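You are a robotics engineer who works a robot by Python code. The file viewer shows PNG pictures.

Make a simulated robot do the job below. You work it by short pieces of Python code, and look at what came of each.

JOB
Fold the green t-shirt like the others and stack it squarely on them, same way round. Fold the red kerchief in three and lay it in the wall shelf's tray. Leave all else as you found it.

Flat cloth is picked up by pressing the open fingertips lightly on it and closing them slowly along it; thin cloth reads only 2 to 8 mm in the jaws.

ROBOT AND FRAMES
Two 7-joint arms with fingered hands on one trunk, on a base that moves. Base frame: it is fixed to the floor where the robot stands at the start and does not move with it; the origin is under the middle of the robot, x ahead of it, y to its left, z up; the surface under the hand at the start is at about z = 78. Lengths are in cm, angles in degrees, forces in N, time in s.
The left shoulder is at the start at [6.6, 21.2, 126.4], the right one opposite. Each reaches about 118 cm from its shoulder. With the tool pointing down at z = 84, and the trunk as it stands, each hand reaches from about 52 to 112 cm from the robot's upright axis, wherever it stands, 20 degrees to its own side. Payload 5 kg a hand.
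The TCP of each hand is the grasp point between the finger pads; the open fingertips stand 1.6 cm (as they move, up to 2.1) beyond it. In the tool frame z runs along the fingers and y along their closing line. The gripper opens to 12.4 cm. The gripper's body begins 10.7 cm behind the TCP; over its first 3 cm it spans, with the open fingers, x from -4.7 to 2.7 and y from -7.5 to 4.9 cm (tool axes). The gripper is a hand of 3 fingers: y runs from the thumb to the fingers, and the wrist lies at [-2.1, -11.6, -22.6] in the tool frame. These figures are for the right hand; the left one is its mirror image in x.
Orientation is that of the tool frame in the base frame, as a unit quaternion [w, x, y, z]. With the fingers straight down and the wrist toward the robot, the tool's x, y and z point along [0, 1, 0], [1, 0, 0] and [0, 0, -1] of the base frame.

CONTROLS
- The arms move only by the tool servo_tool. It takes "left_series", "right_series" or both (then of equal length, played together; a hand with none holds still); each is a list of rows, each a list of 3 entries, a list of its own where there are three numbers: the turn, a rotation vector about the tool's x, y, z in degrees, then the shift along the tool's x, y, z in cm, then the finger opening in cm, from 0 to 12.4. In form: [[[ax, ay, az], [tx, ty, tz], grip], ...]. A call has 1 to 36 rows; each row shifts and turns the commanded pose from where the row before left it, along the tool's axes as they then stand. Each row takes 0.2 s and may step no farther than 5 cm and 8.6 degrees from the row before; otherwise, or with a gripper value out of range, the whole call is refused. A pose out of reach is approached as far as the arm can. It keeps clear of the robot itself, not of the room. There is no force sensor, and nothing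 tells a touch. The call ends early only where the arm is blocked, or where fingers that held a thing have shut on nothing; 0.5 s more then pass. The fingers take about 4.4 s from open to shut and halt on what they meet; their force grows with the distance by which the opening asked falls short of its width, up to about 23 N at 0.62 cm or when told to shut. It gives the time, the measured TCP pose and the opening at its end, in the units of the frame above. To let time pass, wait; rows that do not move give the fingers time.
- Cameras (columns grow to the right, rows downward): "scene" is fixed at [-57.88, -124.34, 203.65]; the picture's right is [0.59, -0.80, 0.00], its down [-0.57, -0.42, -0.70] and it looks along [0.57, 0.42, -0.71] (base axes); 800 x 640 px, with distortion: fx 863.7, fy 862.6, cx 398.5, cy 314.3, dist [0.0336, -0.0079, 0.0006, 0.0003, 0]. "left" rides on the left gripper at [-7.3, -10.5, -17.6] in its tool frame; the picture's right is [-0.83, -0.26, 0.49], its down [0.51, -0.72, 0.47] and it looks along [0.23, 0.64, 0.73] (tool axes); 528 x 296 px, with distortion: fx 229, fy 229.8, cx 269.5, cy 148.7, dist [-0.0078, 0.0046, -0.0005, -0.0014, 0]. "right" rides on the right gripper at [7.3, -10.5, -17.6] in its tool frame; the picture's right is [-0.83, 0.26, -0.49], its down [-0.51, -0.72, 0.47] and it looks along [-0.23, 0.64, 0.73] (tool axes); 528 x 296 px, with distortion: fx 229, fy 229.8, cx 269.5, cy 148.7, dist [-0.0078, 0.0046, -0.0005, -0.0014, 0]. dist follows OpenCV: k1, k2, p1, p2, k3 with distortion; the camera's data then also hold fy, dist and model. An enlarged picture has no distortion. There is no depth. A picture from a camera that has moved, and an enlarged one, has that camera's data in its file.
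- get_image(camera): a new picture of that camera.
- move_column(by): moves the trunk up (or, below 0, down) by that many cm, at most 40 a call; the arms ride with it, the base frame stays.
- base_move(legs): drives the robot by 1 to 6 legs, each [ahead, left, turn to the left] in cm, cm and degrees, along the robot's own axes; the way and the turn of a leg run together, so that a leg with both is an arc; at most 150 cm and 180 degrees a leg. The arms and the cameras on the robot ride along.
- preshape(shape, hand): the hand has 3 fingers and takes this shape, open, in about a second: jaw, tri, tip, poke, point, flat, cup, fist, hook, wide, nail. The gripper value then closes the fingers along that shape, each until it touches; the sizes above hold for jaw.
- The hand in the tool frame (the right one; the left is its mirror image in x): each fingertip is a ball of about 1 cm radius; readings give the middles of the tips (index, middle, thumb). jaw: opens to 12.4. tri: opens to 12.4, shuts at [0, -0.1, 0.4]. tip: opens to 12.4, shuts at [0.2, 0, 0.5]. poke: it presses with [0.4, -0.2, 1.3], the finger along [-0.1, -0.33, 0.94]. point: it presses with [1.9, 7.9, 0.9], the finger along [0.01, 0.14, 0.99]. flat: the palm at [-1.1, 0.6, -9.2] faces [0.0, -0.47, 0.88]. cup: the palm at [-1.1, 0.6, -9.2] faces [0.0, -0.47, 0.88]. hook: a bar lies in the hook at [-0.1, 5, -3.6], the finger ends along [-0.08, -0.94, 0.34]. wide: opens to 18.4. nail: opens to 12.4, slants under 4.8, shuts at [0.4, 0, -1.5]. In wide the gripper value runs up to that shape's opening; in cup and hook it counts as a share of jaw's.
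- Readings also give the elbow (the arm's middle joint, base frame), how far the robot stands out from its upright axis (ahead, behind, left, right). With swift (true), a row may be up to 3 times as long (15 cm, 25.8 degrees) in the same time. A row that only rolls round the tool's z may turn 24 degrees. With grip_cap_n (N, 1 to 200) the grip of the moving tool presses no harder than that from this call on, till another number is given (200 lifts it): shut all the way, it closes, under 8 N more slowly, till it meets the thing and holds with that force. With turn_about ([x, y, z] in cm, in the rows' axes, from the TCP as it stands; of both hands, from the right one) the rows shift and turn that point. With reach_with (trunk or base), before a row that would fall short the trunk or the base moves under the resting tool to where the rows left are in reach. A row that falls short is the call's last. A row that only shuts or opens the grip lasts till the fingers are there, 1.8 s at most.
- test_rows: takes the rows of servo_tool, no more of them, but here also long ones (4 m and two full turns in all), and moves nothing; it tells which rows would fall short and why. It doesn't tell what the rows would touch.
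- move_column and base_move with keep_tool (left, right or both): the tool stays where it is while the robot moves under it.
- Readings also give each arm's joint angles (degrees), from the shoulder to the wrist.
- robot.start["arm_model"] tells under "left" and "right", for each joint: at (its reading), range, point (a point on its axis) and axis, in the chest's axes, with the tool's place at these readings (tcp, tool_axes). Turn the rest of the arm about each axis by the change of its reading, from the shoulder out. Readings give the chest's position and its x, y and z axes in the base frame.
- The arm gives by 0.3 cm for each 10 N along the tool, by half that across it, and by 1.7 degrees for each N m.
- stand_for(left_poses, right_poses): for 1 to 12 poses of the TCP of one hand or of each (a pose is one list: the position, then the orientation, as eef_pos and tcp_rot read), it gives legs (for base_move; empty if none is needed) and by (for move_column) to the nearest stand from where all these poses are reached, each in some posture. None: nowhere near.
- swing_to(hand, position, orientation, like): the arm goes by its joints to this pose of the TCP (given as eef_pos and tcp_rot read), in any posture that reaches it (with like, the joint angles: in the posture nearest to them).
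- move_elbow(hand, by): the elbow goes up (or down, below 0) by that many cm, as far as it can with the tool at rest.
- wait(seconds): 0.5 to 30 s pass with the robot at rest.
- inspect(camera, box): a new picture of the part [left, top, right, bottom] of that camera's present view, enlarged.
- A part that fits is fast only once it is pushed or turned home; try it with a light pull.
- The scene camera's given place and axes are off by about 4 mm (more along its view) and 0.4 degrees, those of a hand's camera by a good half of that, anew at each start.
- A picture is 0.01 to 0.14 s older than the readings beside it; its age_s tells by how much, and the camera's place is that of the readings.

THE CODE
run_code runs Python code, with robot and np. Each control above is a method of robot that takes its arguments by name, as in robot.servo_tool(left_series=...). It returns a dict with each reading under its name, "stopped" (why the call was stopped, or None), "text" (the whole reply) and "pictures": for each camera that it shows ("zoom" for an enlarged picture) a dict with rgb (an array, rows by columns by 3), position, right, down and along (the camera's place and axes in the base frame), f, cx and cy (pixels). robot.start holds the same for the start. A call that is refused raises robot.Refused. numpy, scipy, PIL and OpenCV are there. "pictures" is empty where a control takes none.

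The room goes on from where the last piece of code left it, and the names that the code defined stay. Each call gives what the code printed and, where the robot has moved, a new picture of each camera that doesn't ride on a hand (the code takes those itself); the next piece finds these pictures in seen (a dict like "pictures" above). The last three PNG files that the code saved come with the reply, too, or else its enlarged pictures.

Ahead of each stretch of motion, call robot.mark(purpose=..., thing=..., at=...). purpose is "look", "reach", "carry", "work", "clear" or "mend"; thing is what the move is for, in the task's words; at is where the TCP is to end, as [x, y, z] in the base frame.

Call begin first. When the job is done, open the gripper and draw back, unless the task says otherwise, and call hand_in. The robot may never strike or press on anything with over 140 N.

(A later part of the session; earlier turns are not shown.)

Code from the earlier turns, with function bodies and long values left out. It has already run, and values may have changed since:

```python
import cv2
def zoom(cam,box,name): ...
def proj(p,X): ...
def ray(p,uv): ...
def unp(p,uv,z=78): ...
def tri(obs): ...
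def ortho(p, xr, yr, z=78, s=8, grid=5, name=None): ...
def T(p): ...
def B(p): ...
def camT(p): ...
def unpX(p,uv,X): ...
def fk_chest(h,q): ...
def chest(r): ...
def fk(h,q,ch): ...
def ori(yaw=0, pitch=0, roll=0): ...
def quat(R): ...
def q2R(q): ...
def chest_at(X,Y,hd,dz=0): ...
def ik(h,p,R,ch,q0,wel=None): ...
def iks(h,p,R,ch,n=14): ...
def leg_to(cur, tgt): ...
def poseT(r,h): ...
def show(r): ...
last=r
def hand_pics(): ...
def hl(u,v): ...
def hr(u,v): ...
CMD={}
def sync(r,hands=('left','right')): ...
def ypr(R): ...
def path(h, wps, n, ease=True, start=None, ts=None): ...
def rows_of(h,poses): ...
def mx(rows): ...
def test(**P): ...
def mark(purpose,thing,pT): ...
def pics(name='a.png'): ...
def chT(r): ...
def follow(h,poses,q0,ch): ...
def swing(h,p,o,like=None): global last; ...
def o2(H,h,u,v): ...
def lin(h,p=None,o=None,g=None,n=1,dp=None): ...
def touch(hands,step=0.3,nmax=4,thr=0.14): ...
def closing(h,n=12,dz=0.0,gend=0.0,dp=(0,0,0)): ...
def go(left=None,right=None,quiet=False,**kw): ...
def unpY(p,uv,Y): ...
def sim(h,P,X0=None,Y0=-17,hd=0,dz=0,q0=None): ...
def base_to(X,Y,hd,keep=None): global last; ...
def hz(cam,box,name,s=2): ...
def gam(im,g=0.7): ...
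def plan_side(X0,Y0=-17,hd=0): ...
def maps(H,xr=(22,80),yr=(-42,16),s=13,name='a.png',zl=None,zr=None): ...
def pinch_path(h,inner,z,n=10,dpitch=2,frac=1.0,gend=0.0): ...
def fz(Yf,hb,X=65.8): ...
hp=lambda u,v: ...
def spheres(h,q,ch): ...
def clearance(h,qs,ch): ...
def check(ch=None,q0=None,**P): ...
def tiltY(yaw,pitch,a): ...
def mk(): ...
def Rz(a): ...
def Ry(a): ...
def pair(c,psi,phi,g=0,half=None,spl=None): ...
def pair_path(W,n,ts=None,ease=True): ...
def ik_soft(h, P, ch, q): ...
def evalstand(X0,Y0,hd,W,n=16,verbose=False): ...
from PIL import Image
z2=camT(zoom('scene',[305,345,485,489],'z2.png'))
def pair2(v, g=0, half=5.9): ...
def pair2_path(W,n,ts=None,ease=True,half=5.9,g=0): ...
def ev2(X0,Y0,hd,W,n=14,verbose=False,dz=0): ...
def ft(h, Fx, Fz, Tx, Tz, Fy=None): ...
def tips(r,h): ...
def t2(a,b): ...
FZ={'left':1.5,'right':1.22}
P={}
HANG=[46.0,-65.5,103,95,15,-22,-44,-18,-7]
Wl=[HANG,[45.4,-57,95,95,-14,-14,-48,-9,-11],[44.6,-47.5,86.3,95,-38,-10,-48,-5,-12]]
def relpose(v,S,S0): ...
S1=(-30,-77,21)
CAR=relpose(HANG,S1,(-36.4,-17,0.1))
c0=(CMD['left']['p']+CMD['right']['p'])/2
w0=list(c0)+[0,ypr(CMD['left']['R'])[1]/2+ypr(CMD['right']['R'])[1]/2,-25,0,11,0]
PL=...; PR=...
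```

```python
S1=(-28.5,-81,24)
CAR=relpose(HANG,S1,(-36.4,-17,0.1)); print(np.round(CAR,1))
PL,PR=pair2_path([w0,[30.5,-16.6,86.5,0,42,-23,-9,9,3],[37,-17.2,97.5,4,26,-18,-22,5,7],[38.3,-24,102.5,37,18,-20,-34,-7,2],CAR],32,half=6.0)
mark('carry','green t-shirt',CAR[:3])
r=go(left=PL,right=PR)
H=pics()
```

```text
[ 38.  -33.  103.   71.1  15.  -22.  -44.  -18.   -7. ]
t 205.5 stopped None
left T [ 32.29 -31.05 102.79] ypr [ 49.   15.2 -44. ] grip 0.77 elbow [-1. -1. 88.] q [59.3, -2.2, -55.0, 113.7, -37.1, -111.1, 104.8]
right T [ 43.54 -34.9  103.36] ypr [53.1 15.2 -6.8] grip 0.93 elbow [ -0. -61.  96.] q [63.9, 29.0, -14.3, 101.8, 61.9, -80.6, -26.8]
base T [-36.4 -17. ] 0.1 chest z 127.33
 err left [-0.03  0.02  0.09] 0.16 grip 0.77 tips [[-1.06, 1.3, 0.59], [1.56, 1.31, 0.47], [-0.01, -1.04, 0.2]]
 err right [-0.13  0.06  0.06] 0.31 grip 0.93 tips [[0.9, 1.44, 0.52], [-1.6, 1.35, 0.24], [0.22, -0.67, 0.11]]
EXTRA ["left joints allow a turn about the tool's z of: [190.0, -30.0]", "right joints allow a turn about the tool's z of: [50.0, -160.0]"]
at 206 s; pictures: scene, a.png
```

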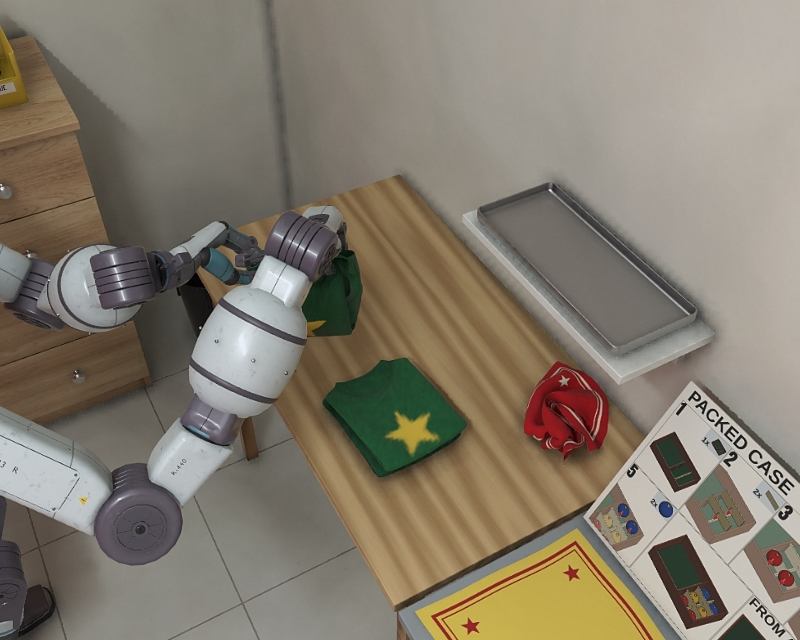

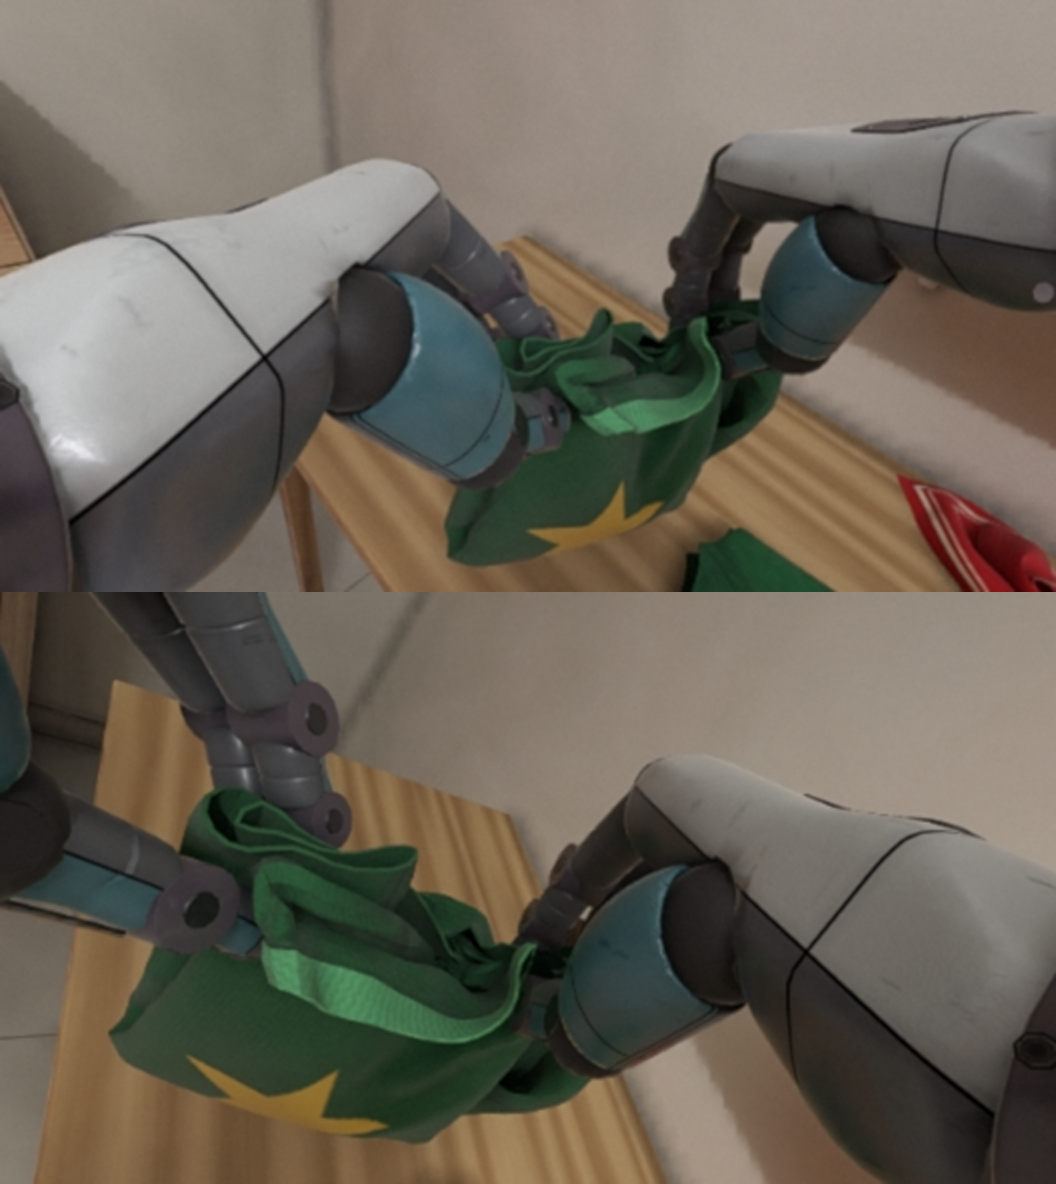

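```python
for nm,a,b in [('star top',(621,482),(338,1069)),('star L',(527,533),(186,1054)),('star R',(663,503),(388,1129)),('corner L',(448,556),(109,1034)),('corner R',(688,500),(430,1142)),('collar mid',(640,428),(400,1035))]:
    print(nm,tri([o2(H,'left',*a),o2(H,'right',*b)]))
for nm,uv in [('top',(405,290)),('R',(555,298)),('bR',(598,420)),('bL',(475,495)),('L',(355,408)),('foldL',(365,558)),('foldR',(718,358)),('colR',(340,67)),('colL',(138,168)),('shR',(450,57)),('shL',(92,238))]:
    print(nm,np.round(unp(z2,uv,83.2),1))
z1=camT(zoom('scene',[260,220,410,350],'z1.png'))
zl=hz('left',[200,130,410,296],'zl.png'); zr=hz('right',[40,80,320,290],'zr.png')
```

```text
star top (array([ 37.08, -34.96,  95.75]), array([0.24, 0.24]))
star L (array([ 32.  , -32.64,  93.49]), array([0.27, 0.27]))
star R (array([ 41.12, -37.2 ,  91.72]), array([0.13, 0.13]))
corner L (array([ 30.17, -28.8 ,  87.51]), array([0.15, 0.15]))
corner R (array([ 44.91, -38.22,  89.28]), array([0.19, 0.19]))
collar mid (array([ 39.3 , -34.29,  97.83]), array([0.01, 0.01]))
top [ 44.6 -53.9  83.2]
R [ 49.6 -57.2  83.2]
bR [ 48.  -63.1  83.2]
bL [ 42.1 -63.8  83.2]
L [ 40.1 -58.   83.2]
foldL [ 37.1 -64.3  83.2]
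foldR [ 53.6 -62.9  83.2]
colR [ 48.  -42.3  83.2]
colL [ 38.1 -43.1  83.2]
shR [ 52.3 -44.   83.2]
shL [ 34.9 -45.4  83.2]
at 206 s; pictures: z1.png, zl.png, zr.png
```

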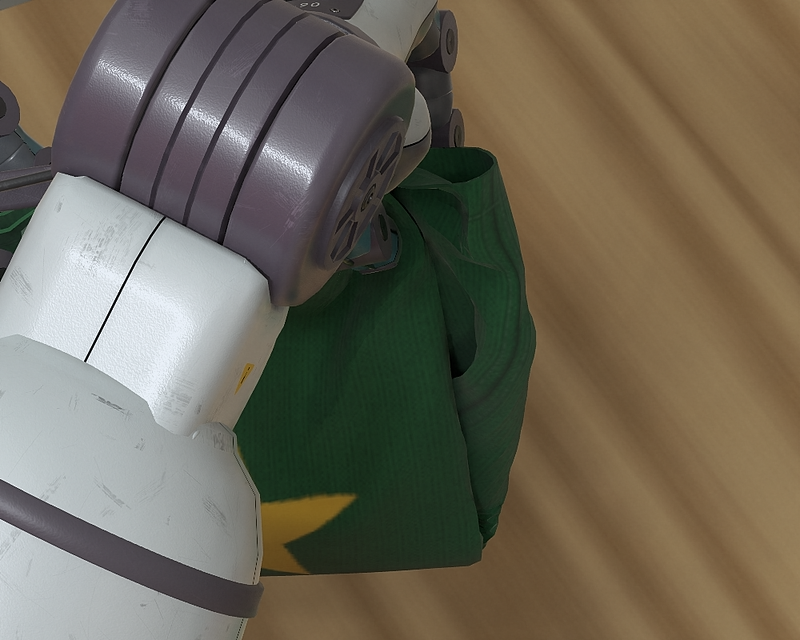

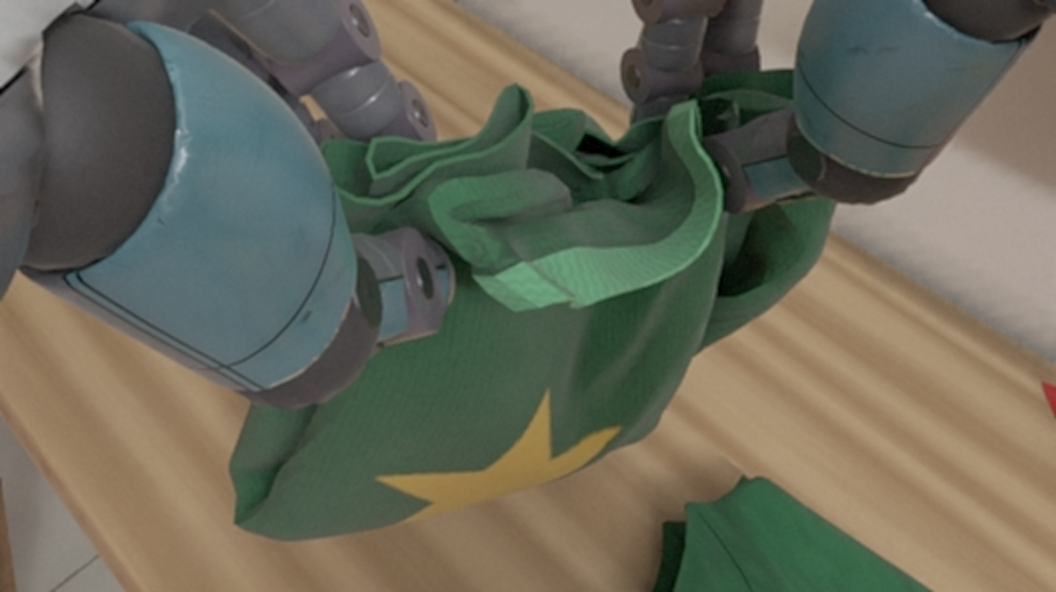

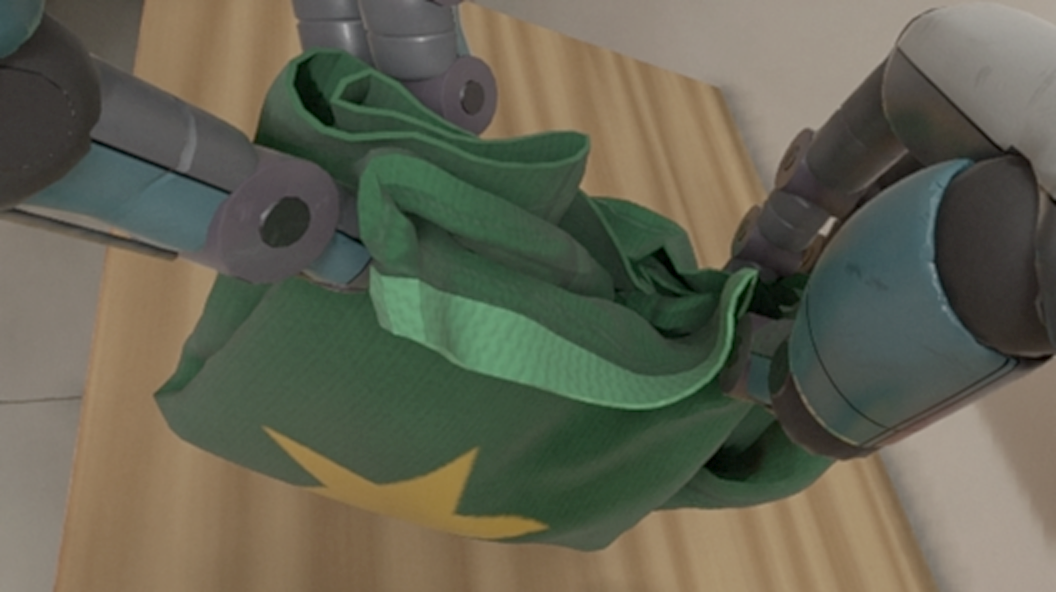

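```python
mark('carry','green t-shirt',HANG[:3])
r=base_to(*S1)
H=pics()
```

```text
t 212.8 stopped None
left T [ 40.17 -67.68 102.81] ypr [ 72.9  15.  -44. ] grip 0.77 elbow [ -2. -53.  88.] q [59.3, -2.2, -55.0, 113.7, -37.1, -111.1, 104.7]
right T [ 52.04 -66.62 103.4 ] ypr [76.9 15.2 -6.8] grip 0.91 elbow [  22. -108.   96.] q [63.9, 29.0, -14.3, 101.8, 61.9, -80.7, -26.8]
base T [-27.8 -82.4] 24.1 chest z 127.32
at 213 s; pictures: scene, a.png
```

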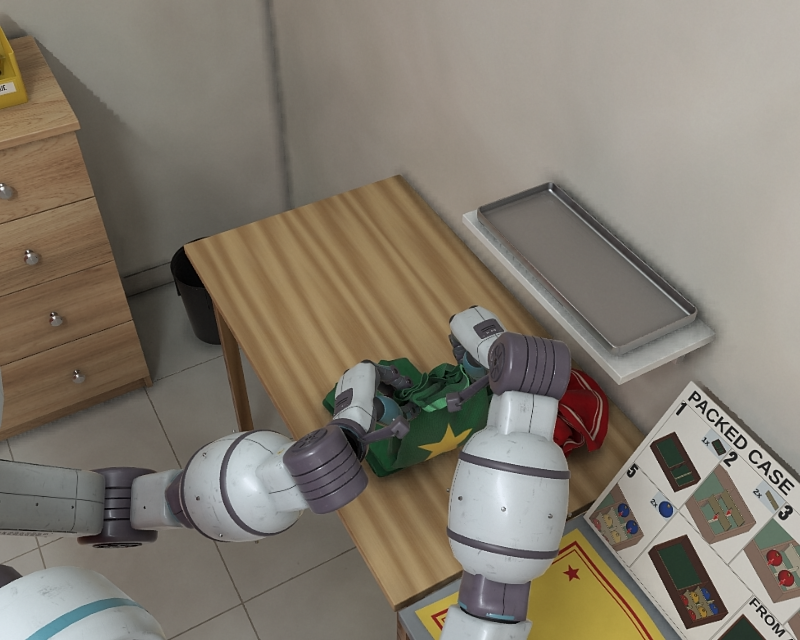

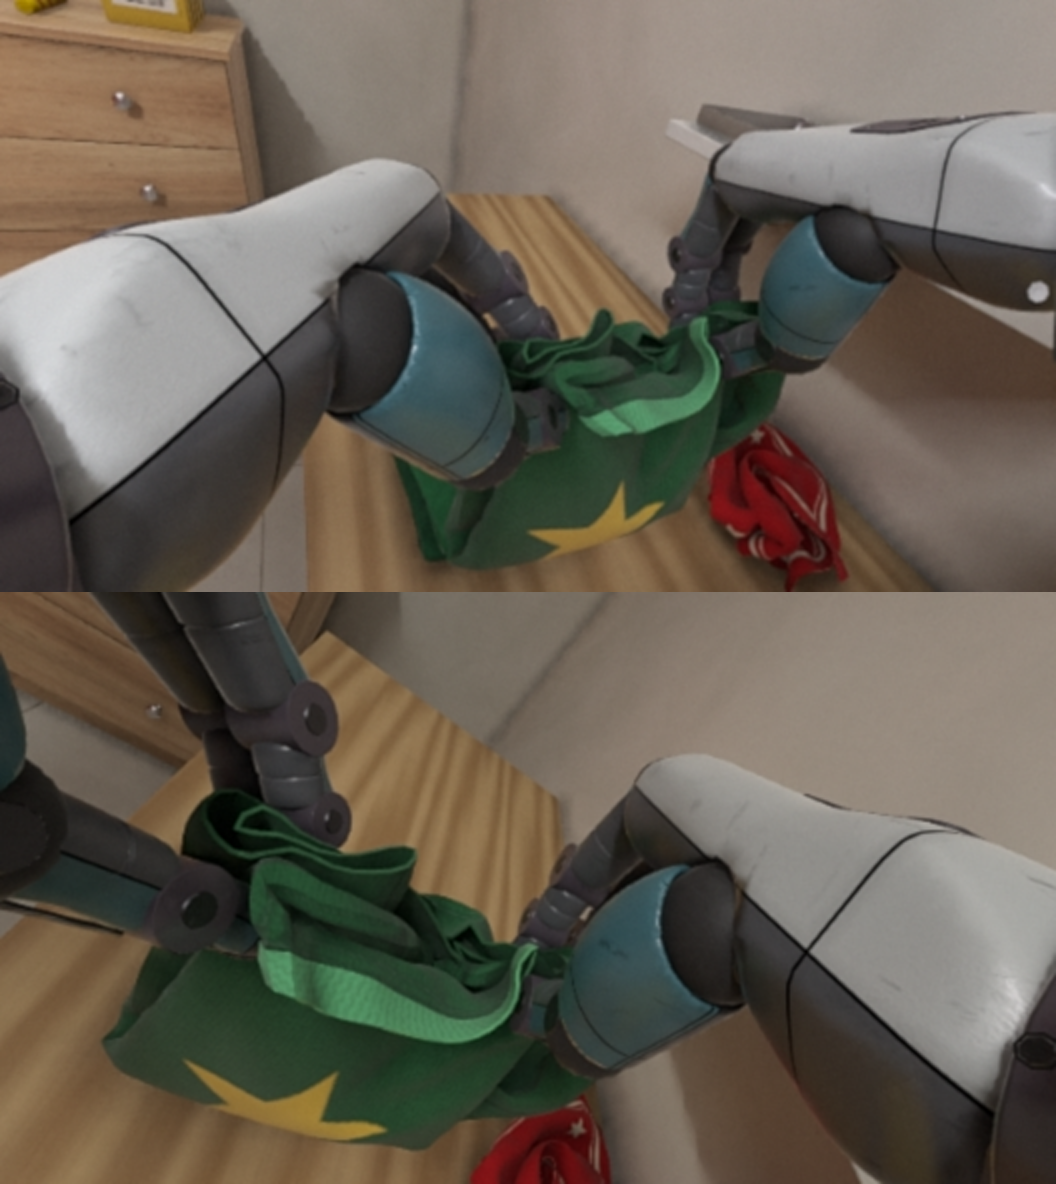

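```python
z1=camT(zoom('scene',[340,345,520,489],'z1.png'))
im=z1['rgb'].copy()
for h in CMD:
    for t in tips(last,h):
        u=proj(z1,t); cv2.circle(im,(int(u[0]),int(u[1])),4,(255,0,255),1)
for p in [(37.1,-64.3,83.2),(53.6,-62.9,83.2)]:
    u=proj(z1,np.array(p)); cv2.circle(im,(int(u[0]),int(u[1])),4,(0,255,255),1)
Image.fromarray(gam(im)).save('z1.png')
zl=hz('left',[180,170,400,296],'zl.png'); zr=hz('right',[30,160,300,296],'zr.png')
for nm,a,b in [('star top',(621,483),(336,1072)),('star L',(527,534),(184,1060)),('star R',(663,503),(385,1131)),('corner L',(446,558),(104,1043))]:
    print(nm,tri([o2(H,'left',*a),o2(H,'right',*b)]))
```

```text
star top (array([ 46.2 , -69.27,  95.62]), array([0.2, 0.2]))
star L (array([ 40.67, -69.15,  93.12]), array([0.18, 0.18]))
star R (array([ 50.54, -69.81,  92.  ]), array([0.09, 0.09]))
corner L (array([ 37.33, -66.3 ,  86.7 ]), array([0.03, 0.03]))
at 213 s; pictures: z1.png, zl.png, zr.png
```

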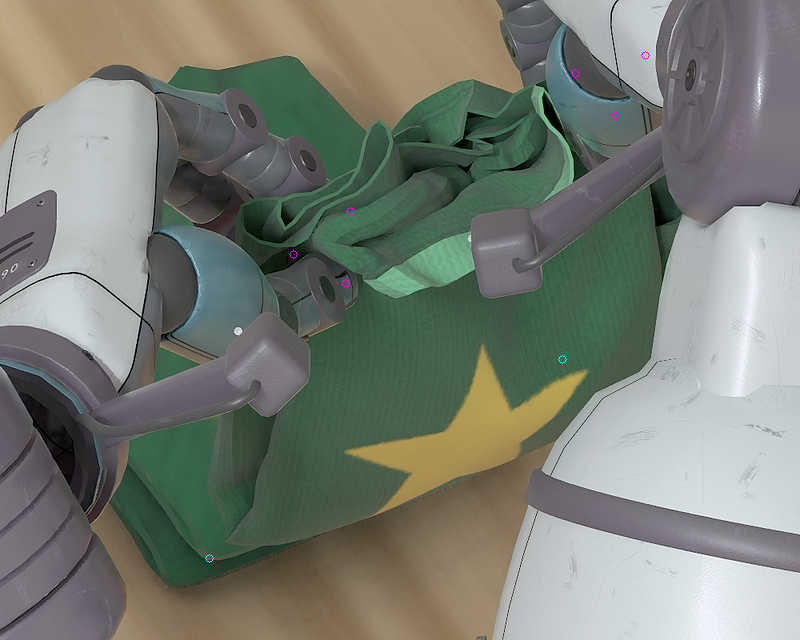

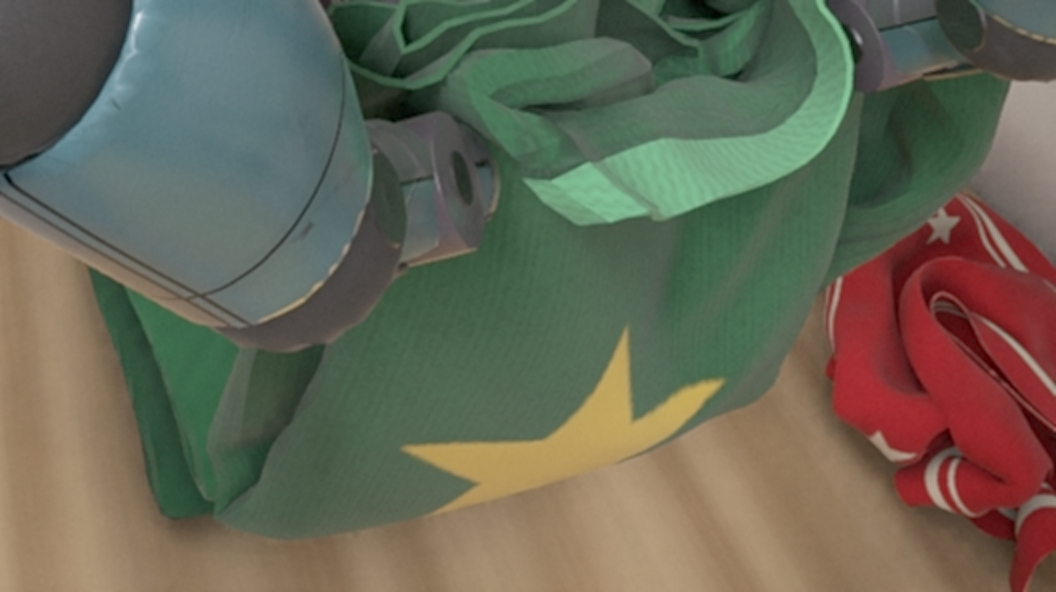

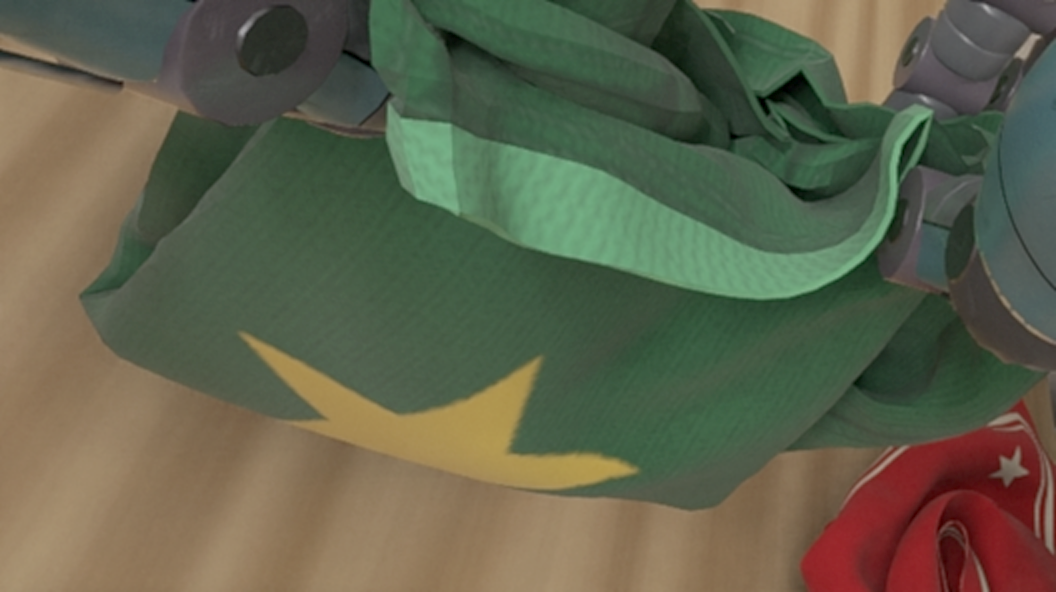

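```python
def h2(c,u,v): return (c,((u+.5)/2-.5,(v+.5)/2-.5))
for z in (79.5,80.5):
    print('stack low corner',z,np.round(unp(zl,(163/2,517/2),z-0.3),2),np.round(unp(z1,(166,585),z),2))
print('table far-left corner hand',np.round(unp(H['left'],(552/2,196/2),77.7),1),np.round(unp(H['right'],(557/2,(797-592)/2),78.3),1), 'scene',np.round(unp(camT(seen['scene']),(399,175),78),1))
print('table near-left corner hand',np.round(unp(H['right'],(329/2,(632-592)/2),78.3),1),'scene',np.round(unp(camT(seen['scene']),(184,245),78),1))
ks=tri([h2(zl,941,226),h2(zr,1008,468)]); print('k star hand',ks, np.round(unp(camT(seen['scene']),(564.5,381),ks[0][2]),1))
for nm,a,b,c in [('top',(626,327),(541,355),(483,345)),('L',(402,447),(238,331),(344,451)),('R',(724,380),(639,470),(587,370)),('cornerL',(214,517),(80,297),(228,542))]:
    q=tri([h2(zl,*a),h2(zr,*b)]); print(nm,q,np.round(unp(z1,c,q[0][2]),2))
# camera lens positions seen by the scene camera
for h,uv in [('left',(238,331)),('right',(470,238))]:
    p=H[h]['position']; print(h,np.round(p,2),np.round(unp(z1,uv,p[2]),2))
```

```text
stack low corner 79.5 [ 37.19 -62.64  79.2 ] [ 36.24 -62.3   79.5 ]
stack low corner 80.5 [ 37.04 -63.09  80.2 ] [ 35.93 -62.9   80.5 ]
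table far-left corner hand [84.7 11.  77.7] [83.4 11.5 78.3] scene [82.5 12.7 78. ]
table near-left corner hand [29.9 13.1 78.3] scene [28.2 13.3 78. ]
k star hand (array([ 79.01, -60.49,  77.57]), array([0.14, 0.14])) [ 78.1 -59.5  77.6]
top (array([ 46.14, -69.37,  96.02]), array([0.16, 0.16])) [ 45.62 -68.91  96.02]
L (array([ 40.6 , -69.25,  93.52]), array([0.14, 0.14])) [ 40.04 -68.9   93.52]
R (array([ 50.68, -69.77,  91.98]), array([0.12, 0.12])) [ 50.08 -69.15  91.98]
cornerL (array([ 37.27, -66.58,  87.15]), array([0.1, 0.1])) [ 36.75 -66.38  87.15]
left [ 31.33 -80.31 118.08] [ 30.23 -79.13 118.08]
right [ 40.02 -78.8  116.7 ] [ 38.26 -78.53 116.7 ]
at 213 s; pictures: none, as the robot has not moved
```

```python
cl,cr=CMD['left'],CMD['right']; c0=(cl['p']+cr['p'])/2; d=cl['p']-cr['p']; psi0=np.degrees(np.arctan2(d[1],d[0]))%360-90
yl,yr=ypr(cl['R']),ypr(cr['R'])
w0=list(c0)+[psi0,(yl[1]+yr[1])/2,yl[0]-psi0,yl[2],yr[0]-psi0,yr[2]]; print(np.round(w0,1))
w1=[46.3,-63.6,99.2,100,3,-20,-47,-14,-9]
w2=[45.6,-55.0,95.0,97,-20,-14,-48,-8,-11]
w3=[44.5,-48.5,86.6,95.5,-38,-9,-47,-4,-12]
for h in CMD:
    P_=pair2(w3,half=6)[h]; print(h,[(P_['p']+P_['R']@np.array(t)).round(1) for t in last[h+'_fingertips']])
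A=pair2_path([w0,w1],8,half=6.0); Bp=pair2_path([w1,w2,w3],20,half=6.0)
Q=check(left=A[0]+Bp[0],right=A[1]+Bp[1]); r=test(left=A[0]+Bp[0],right=A[1]+Bp[1])
if 'every row is in reach' in r['text']:
    mark('carry','green t-shirt',w1[:3])
    r=go(left=A[0],right=A[1]); H=pics()
    z1=camT(zoom('scene',[340,345,520,489],'z1.png')); Image.fromarray(gam(z1['rgb'])).save('z1.png')
```

```text
[ 46.1 -67.1 103.1  95.1  15.1 -22.2 -44.  -18.2  -6.8]
left [array([ 40.2, -48.5,  86.2]), array([ 38.4, -48.3,  84.4]), array([ 38.1, -49.9,  86.6])]
right [array([ 49.8, -47.1,  85.4]), array([ 52.1, -47.1,  86.4]), array([ 50.2, -48.5,  87.2])]
left err 0.0 margin 4 q [ 42.  20. -22. 111.  26. -70.  93.] elbow [-21. -40.  84.] {'stack': (1.6, 'hand', 27)}
right err 0.0 margin 18 q [ 87.   4. -53.  59.  36. -96. -28.] elbow [ 26. -82. 106.] {'stack': (3.4, 'hand', 27)}
arm-arm (3.4, 'cam', 'cam', 0)
{'left_series': (28, (np.float64(1.29), np.float64(2.51))), 'right_series': (28, (np.float64(1.26), np.float64(2.75)))}
every row is in reach
left fingertips at the last pose, as now bent (base frame): [[16.6, -60.6, 86.2], [15.1, -59.8, 84.4], [14.2, -61.1, 86.5]]
right fingertips at the last pose, as now bent (base frame): [[26.0, -63.4, 85.5], [28.2, -64.4, 86.3], [25.8, -64.9, 87.2]]
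t 214.9 stopped None
left T [ 40.41 -64.59  98.91] ypr [ 80.    3.1 -47.1] grip 0.75 elbow [ -6. -50.  87.] q [56.2, 3.0, -51.3, 115.7, -27.7, -105.3, 112.2]
right T [ 52.22 -62.52  99.46] ypr [86.2  3.  -8.7] grip 0.91 elbow [  25. -104.   98.] q [70.6, 26.2, -24.2, 94.0, 59.2, -86.3, -32.3]
base T [-27.8 -82.4] 24.1 chest z 127.35
 err left [0.02 0.05 0.01] 0.14 grip 0.75 tips [[-1.06, 1.3, 0.59], [1.56, 1.31, 0.47], [0.07, -0.94, 0.16]]
 err right [ 0.02  0.04 -0.04] 0.35 grip 0.91 tips [[0.9, 1.44, 0.52], [-1.55, 1.17, 0.18], [0.22, -0.67, 0.11]]
EXTRA ["left joints allow a turn about the tool's z of: [360.0, -40.0]", "right joints allow a turn about the tool's z of: [50.0, -160.0]"]
at 215 s; pictures: scene, a.png, z1.png
```

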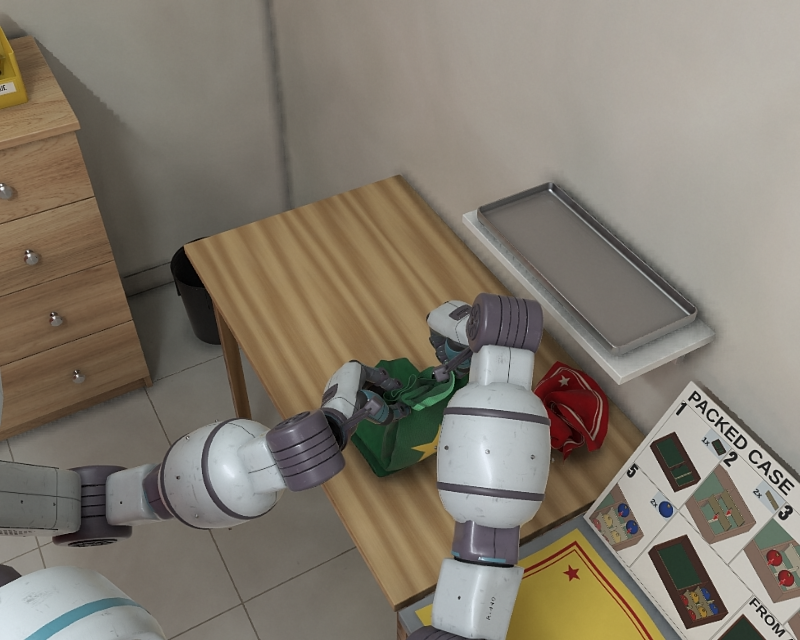

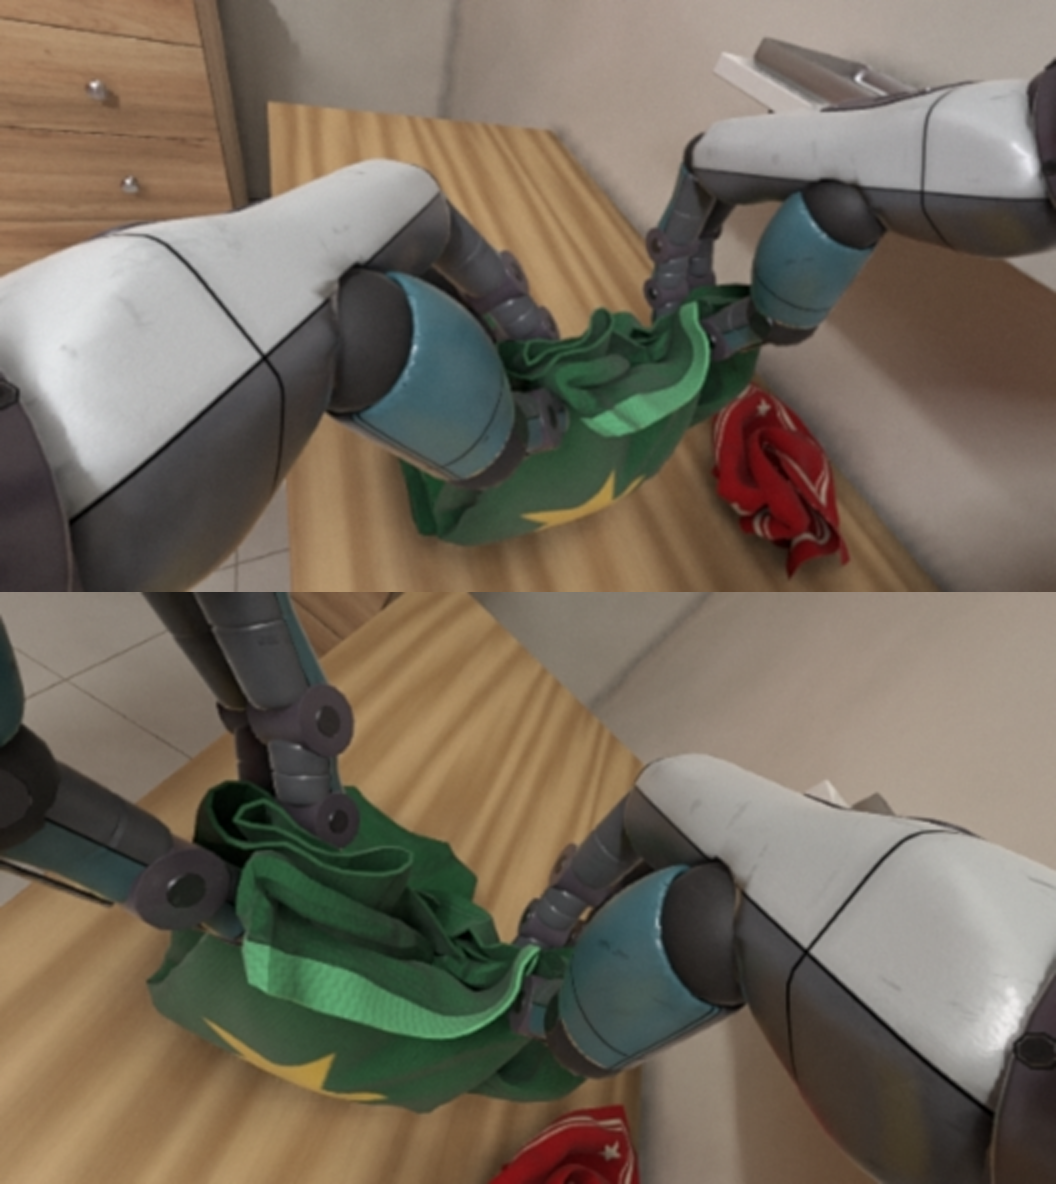

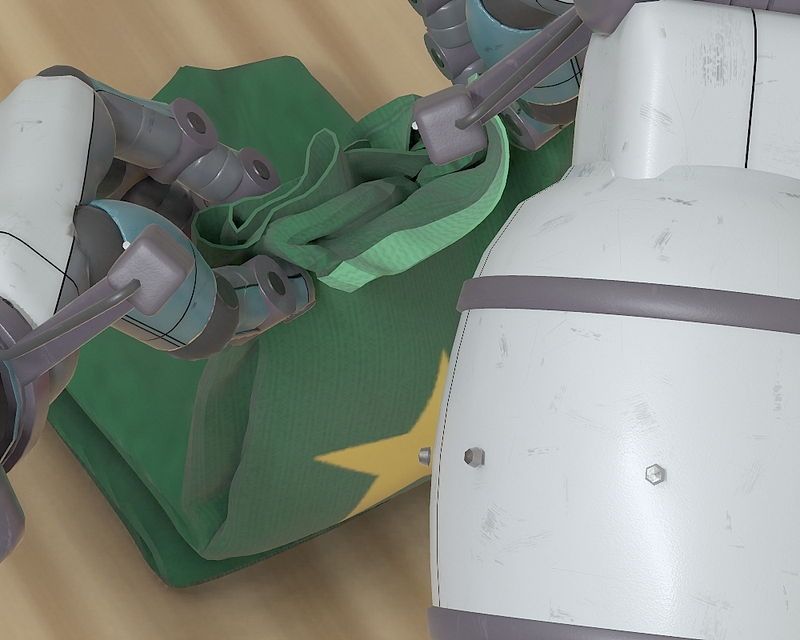

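```python
for nm,a,b in [('corner L',(437,534),(147,984)),('corner R',(672,452),(422,1112)),('star top',(613,472),(335,1054))]:
    print(nm,tri([o2(H,'left',*a),o2(H,'right',*b)]))
w3=[44.5,-48.7,86.8,95.5,-38,-9,-47,-4,-12]
Bp=pair2_path([w1,w2,w3],20,half=6.0)
mark('carry','green t-shirt',w3[:3])
r=go(left=Bp[0],right=Bp[1]); H=pics()
z1=camT(zoom('scene',[305,345,485,489],'z1.png')); Image.fromarray(gam(z1['rgb'])).save('z1.png')
```

```text
corner L (array([ 37.54, -64.25,  83.16]), array([0.13, 0.13]))
corner R (array([ 52.17, -66.73,  90.74]), array([0.32, 0.32]))
star top (array([ 46.62, -66.54,  91.66]), array([0.16, 0.16]))
t 219.7 stopped None
left T [ 38.49 -49.21  86.51] ypr [ 86.6 -37.8 -46.9] grip 0.56 elbow [-22. -37.  86.] q [44.5, 24.3, -26.9, 111.2, 27.4, -68.7, 98.1]
right T [ 50.46 -48.11  87.11] ypr [ 91.4 -37.9 -11.9] grip 0.72 elbow [ 27. -82. 107.] q [88.1, 4.8, -55.8, 58.8, 39.2, -95.4, -26.7]
base T [-27.8 -82.4] 24.1 chest z 127.36
 err left [-0.04  0.06  0.01] 0.28 grip 0.56 tips [[-0.89, 1.14, 0.51], [1.5, 1.07, 0.38], [0.2, -1.02, 0.23]]
 err right [-0.01  0.02  0.01] 0.17 grip 0.72 tips [[0.92, 1.29, 0.49], [-1.47, 1.01, 0.33], [0.22, -0.71, 0.24]]
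EXTRA ["left joints allow a turn about the tool's z of: [360.0, -100.0]", "right joints allow a turn about the tool's z of: [60.0, -40.0]"]
at 220 s; pictures: scene, a.png, z1.png
```

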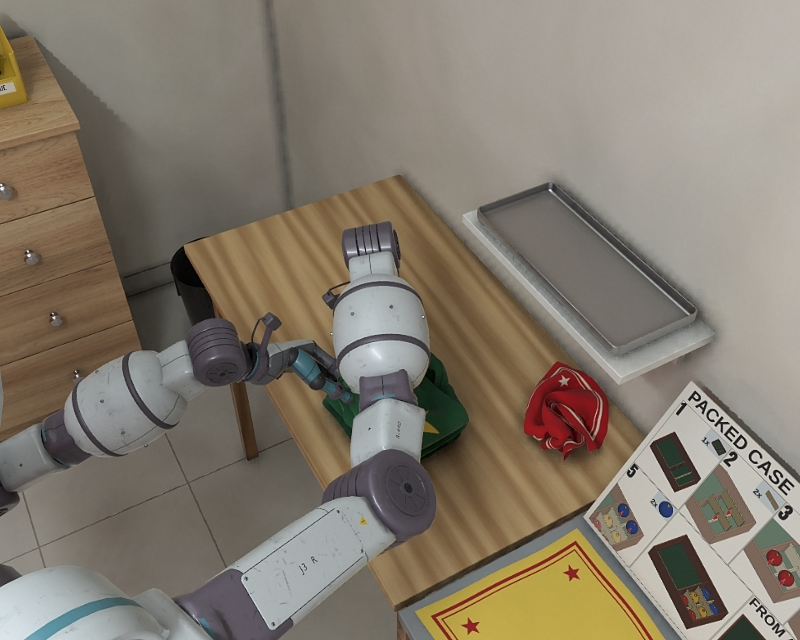

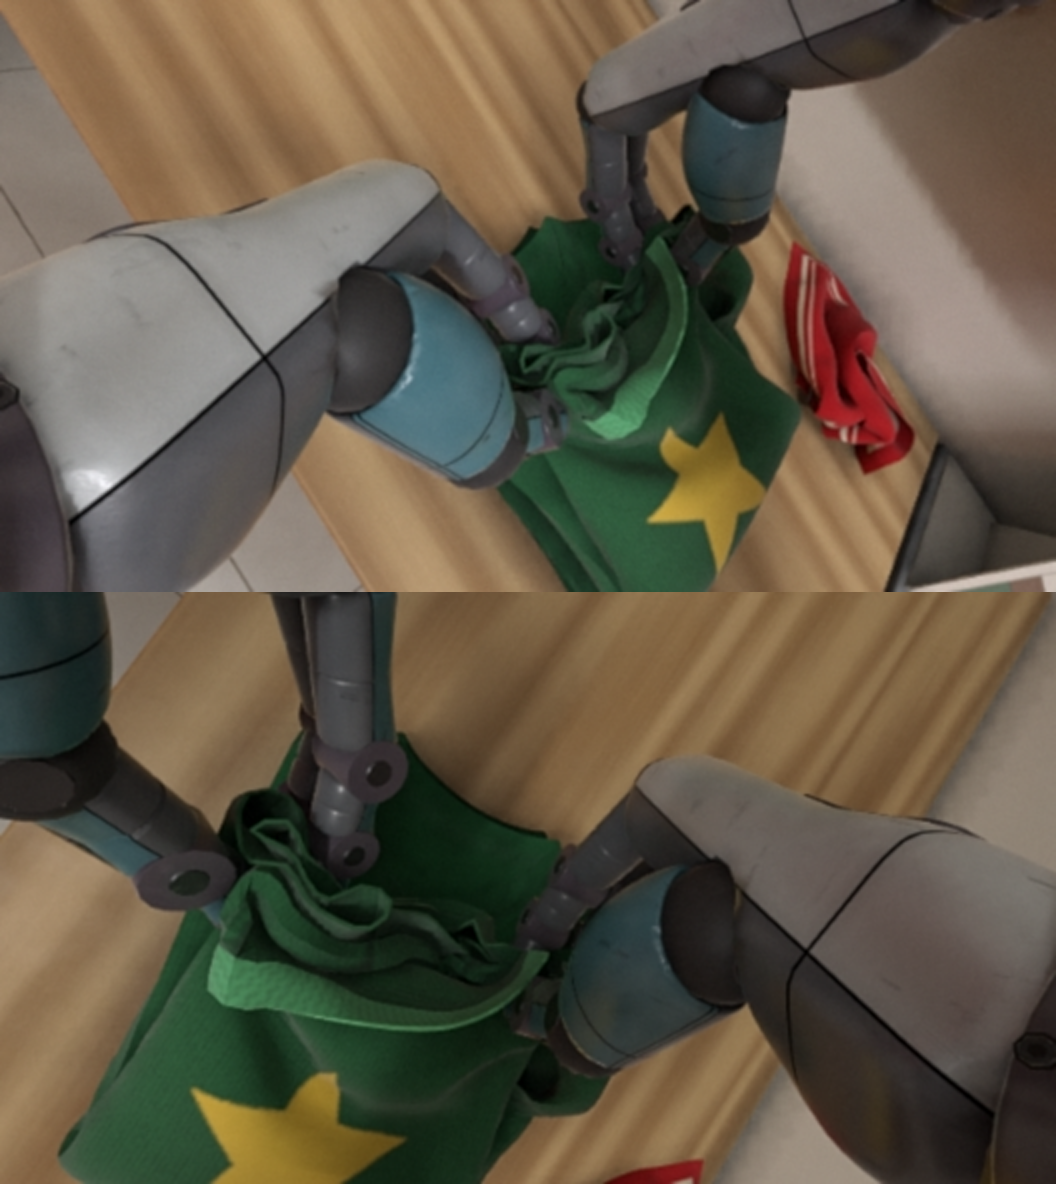

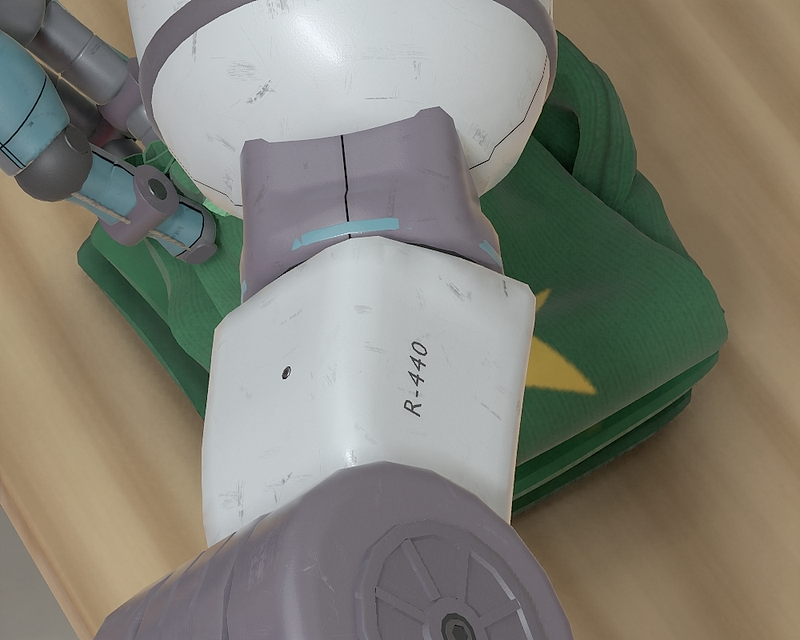

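```python
zl=hz('left',[240,95,430,250],'zl.png'); zr=hz('right',[80,80,320,270],'zr.png')
for nm,a,b in [('star top',(668,428),(335,1074)),('star L',(647,521),(191,1090)),('star R',(722,413),(405,1138)),('collar R tip',(657,238),(546,953)),('collar L',(604,437),(222,1006)),('stack colR',(548,217),(545,832)),('hemR bulge',(750,280),(607,1095))]:
    print(nm,tri([o2(H,'left',*a),o2(H,'right',*b)]))
print({h:tips(last,h).round(1).tolist() for h in CMD})
```

```text
star top (array([ 44.86, -55.83,  85.01]), array([0.21, 0.21]))
star L (array([ 40.27, -58.13,  85.27]), array([0.22, 0.22]))
star R (array([ 50.03, -58.29,  83.94]), array([0.17, 0.17]))
collar R tip (array([ 48.87, -46.46,  88.42]), array([0.11, 0.11]))
collar L (array([ 39.38, -52.95,  88.1 ]), array([0.62, 0.62]))
stack colR (array([ 48.43, -41.2 ,  82.13]), array([0.01, 0.01]))
hemR bulge (array([ 61.27, -52.99,  83.13]), array([0.38, 0.38]))
{'left': [[39.9, -48.7, 86.4], [38.2, -48.6, 84.8], [38.0, -50.1, 86.7]], 'right': [[49.8, -47.4, 85.8], [52.1, -47.5, 86.6], [50.2, -48.8, 87.3]]}
at 220 s; pictures: zl.png, zr.png
```

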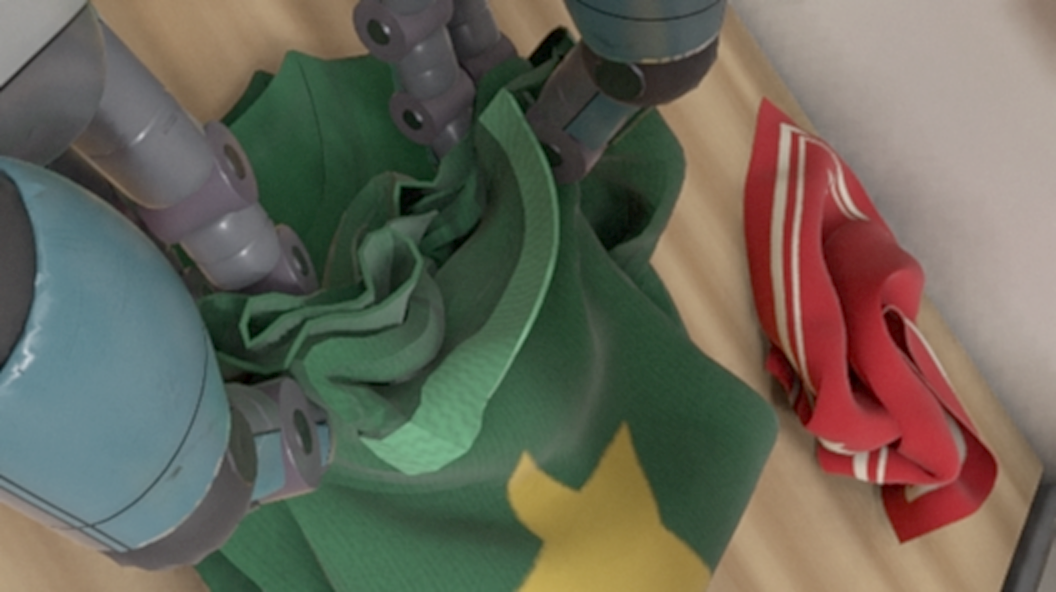

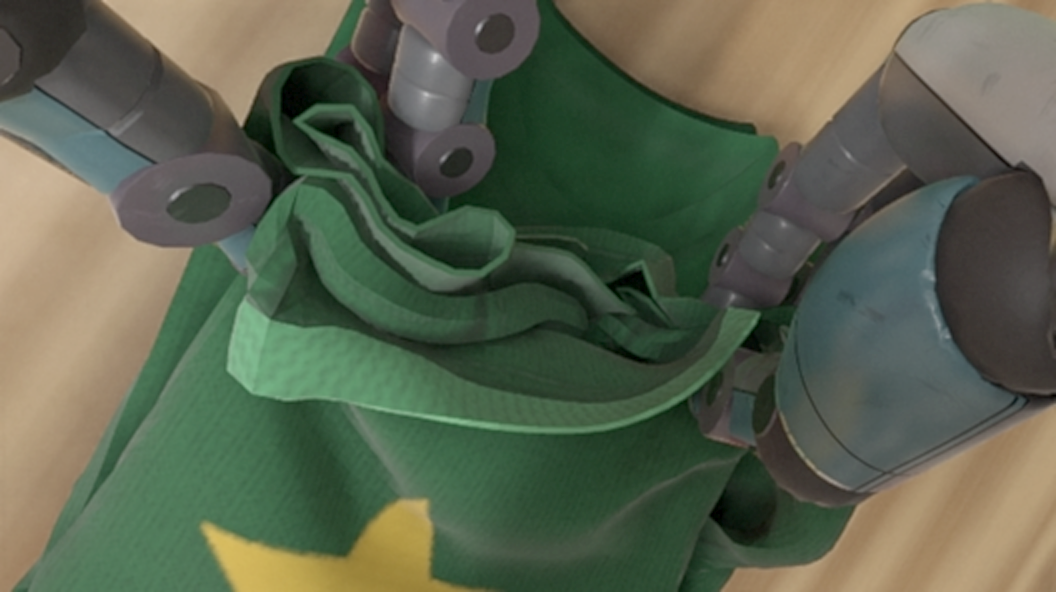

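```python
def thumb_wp(Th,o,g):
    R=ori(*o); return (np.array(Th,float)-R@np.array([0,-(g/2+1.05),0.3]),tuple(o),g)
TH={h:tips(last,h)[2] for h in CMD}; P={}
for h in CMD:
    o=ypr(CMD[h]['R']); L=[]
    for i in range(1,13):
        g=0.6+(6.4-0.6)*i/12; D=g+2.1; s=-1.15/D/np.cos(np.radians(o[2]))
        ph=np.degrees(np.arcsin(s)); ph=max(ph,o[1]); ph=min(ph,o[1]+5*i)
        w=thumb_wp(TH[h],(o[0],ph,o[2]),g); L.append(dict(p=w[0],R=ori(*w[1]),g=g))
    P[h]=L; print(h,ph)
Q=check(**P); r=test(**P)
mark('clear','green t-shirt',(P['left'][-1]['p']+P['right'][-1]['p'])/2)
r=go(**P); H=pics(); print({h:tips(last,h).round(1).tolist() for h in CMD})
z1=camT(zoom('scene',[305,345,485,489],'z1.png')); Image.fromarray(gam(z1['rgb'])).save('z1.png')
```

```text
left -11.442180349486566
right -7.950450813422434
left err 0.0 margin 29 q [ 43.  19. -32. 114.  -7. -79. 110.] elbow [-20. -41.  84.] {'stack': (1.9, 'hand', 0)}
right err 0.0 margin 23 q [ 78.  12. -45.  74.  47. -76. -32.] elbow [ 26. -90. 100.] {'stack': (3.8, 'hand', 0)}
arm-arm (4.9, 'cam', 'cam', 11)
{'left_series': (12, (np.float64(0.66), np.float64(5.0))), 'right_series': (12, (np.float64(0.91), np.float64(5.0)))}
every row is in reach
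left fingertips at the last pose, as now bent (base frame): [[17.8, -57.4, 86.5], [16.2, -56.6, 84.7], [15.8, -58.6, 86.2]]
right fingertips at the last pose, as now bent (base frame): [[27.2, -59.8, 86.2], [29.2, -60.9, 86.9], [26.9, -61.8, 86.9]]
t 222.9 stopped None
left T [ 38.65 -45.9   86.32] ypr [ 86.6 -11.5 -47.1] grip 5.79 elbow [-20. -41.  84.] q [43.3, 19.3, -32.3, 114.1, -7.4, -79.0, 110.4]
right T [ 50.16 -44.57  87.  ] ypr [ 91.4  -8.1 -11.8] grip 5.63 elbow [ 26. -90. 100.] q [78.1, 11.9, -44.4, 73.5, 47.2, -76.6, -31.6]
base T [-27.8 -82.4] 24.1 chest z 127.36
 err left [0.02 0.03 0.03] 0.13 grip 5.79 tips [[-0.92, 4.02, 0.54], [1.58, 4.1, 0.49], [-0.01, -4.15, 0.23]]
 err right [ 0.01  0.01 -0.02] 0.22 grip 5.63 tips [[0.99, 3.99, 0.52], [-1.47, 3.99, 0.52], [-0.12, -4.03, 0.4]]
EXTRA ["left joints allow a turn about the tool's z of: [360.0, -70.0]", "right joints allow a turn about the tool's z of: [60.0, -70.0]"]
{'left': [[40.5, -42.2, 86.1], [38.8, -42.0, 84.3], [38.0, -50.0, 86.7]], 'right': [[49.3, -40.7, 85.7], [51.7, -40.6, 86.2], [50.3, -48.6, 87.2]]}
at 223 s; pictures: scene, a.png, z1.png
```

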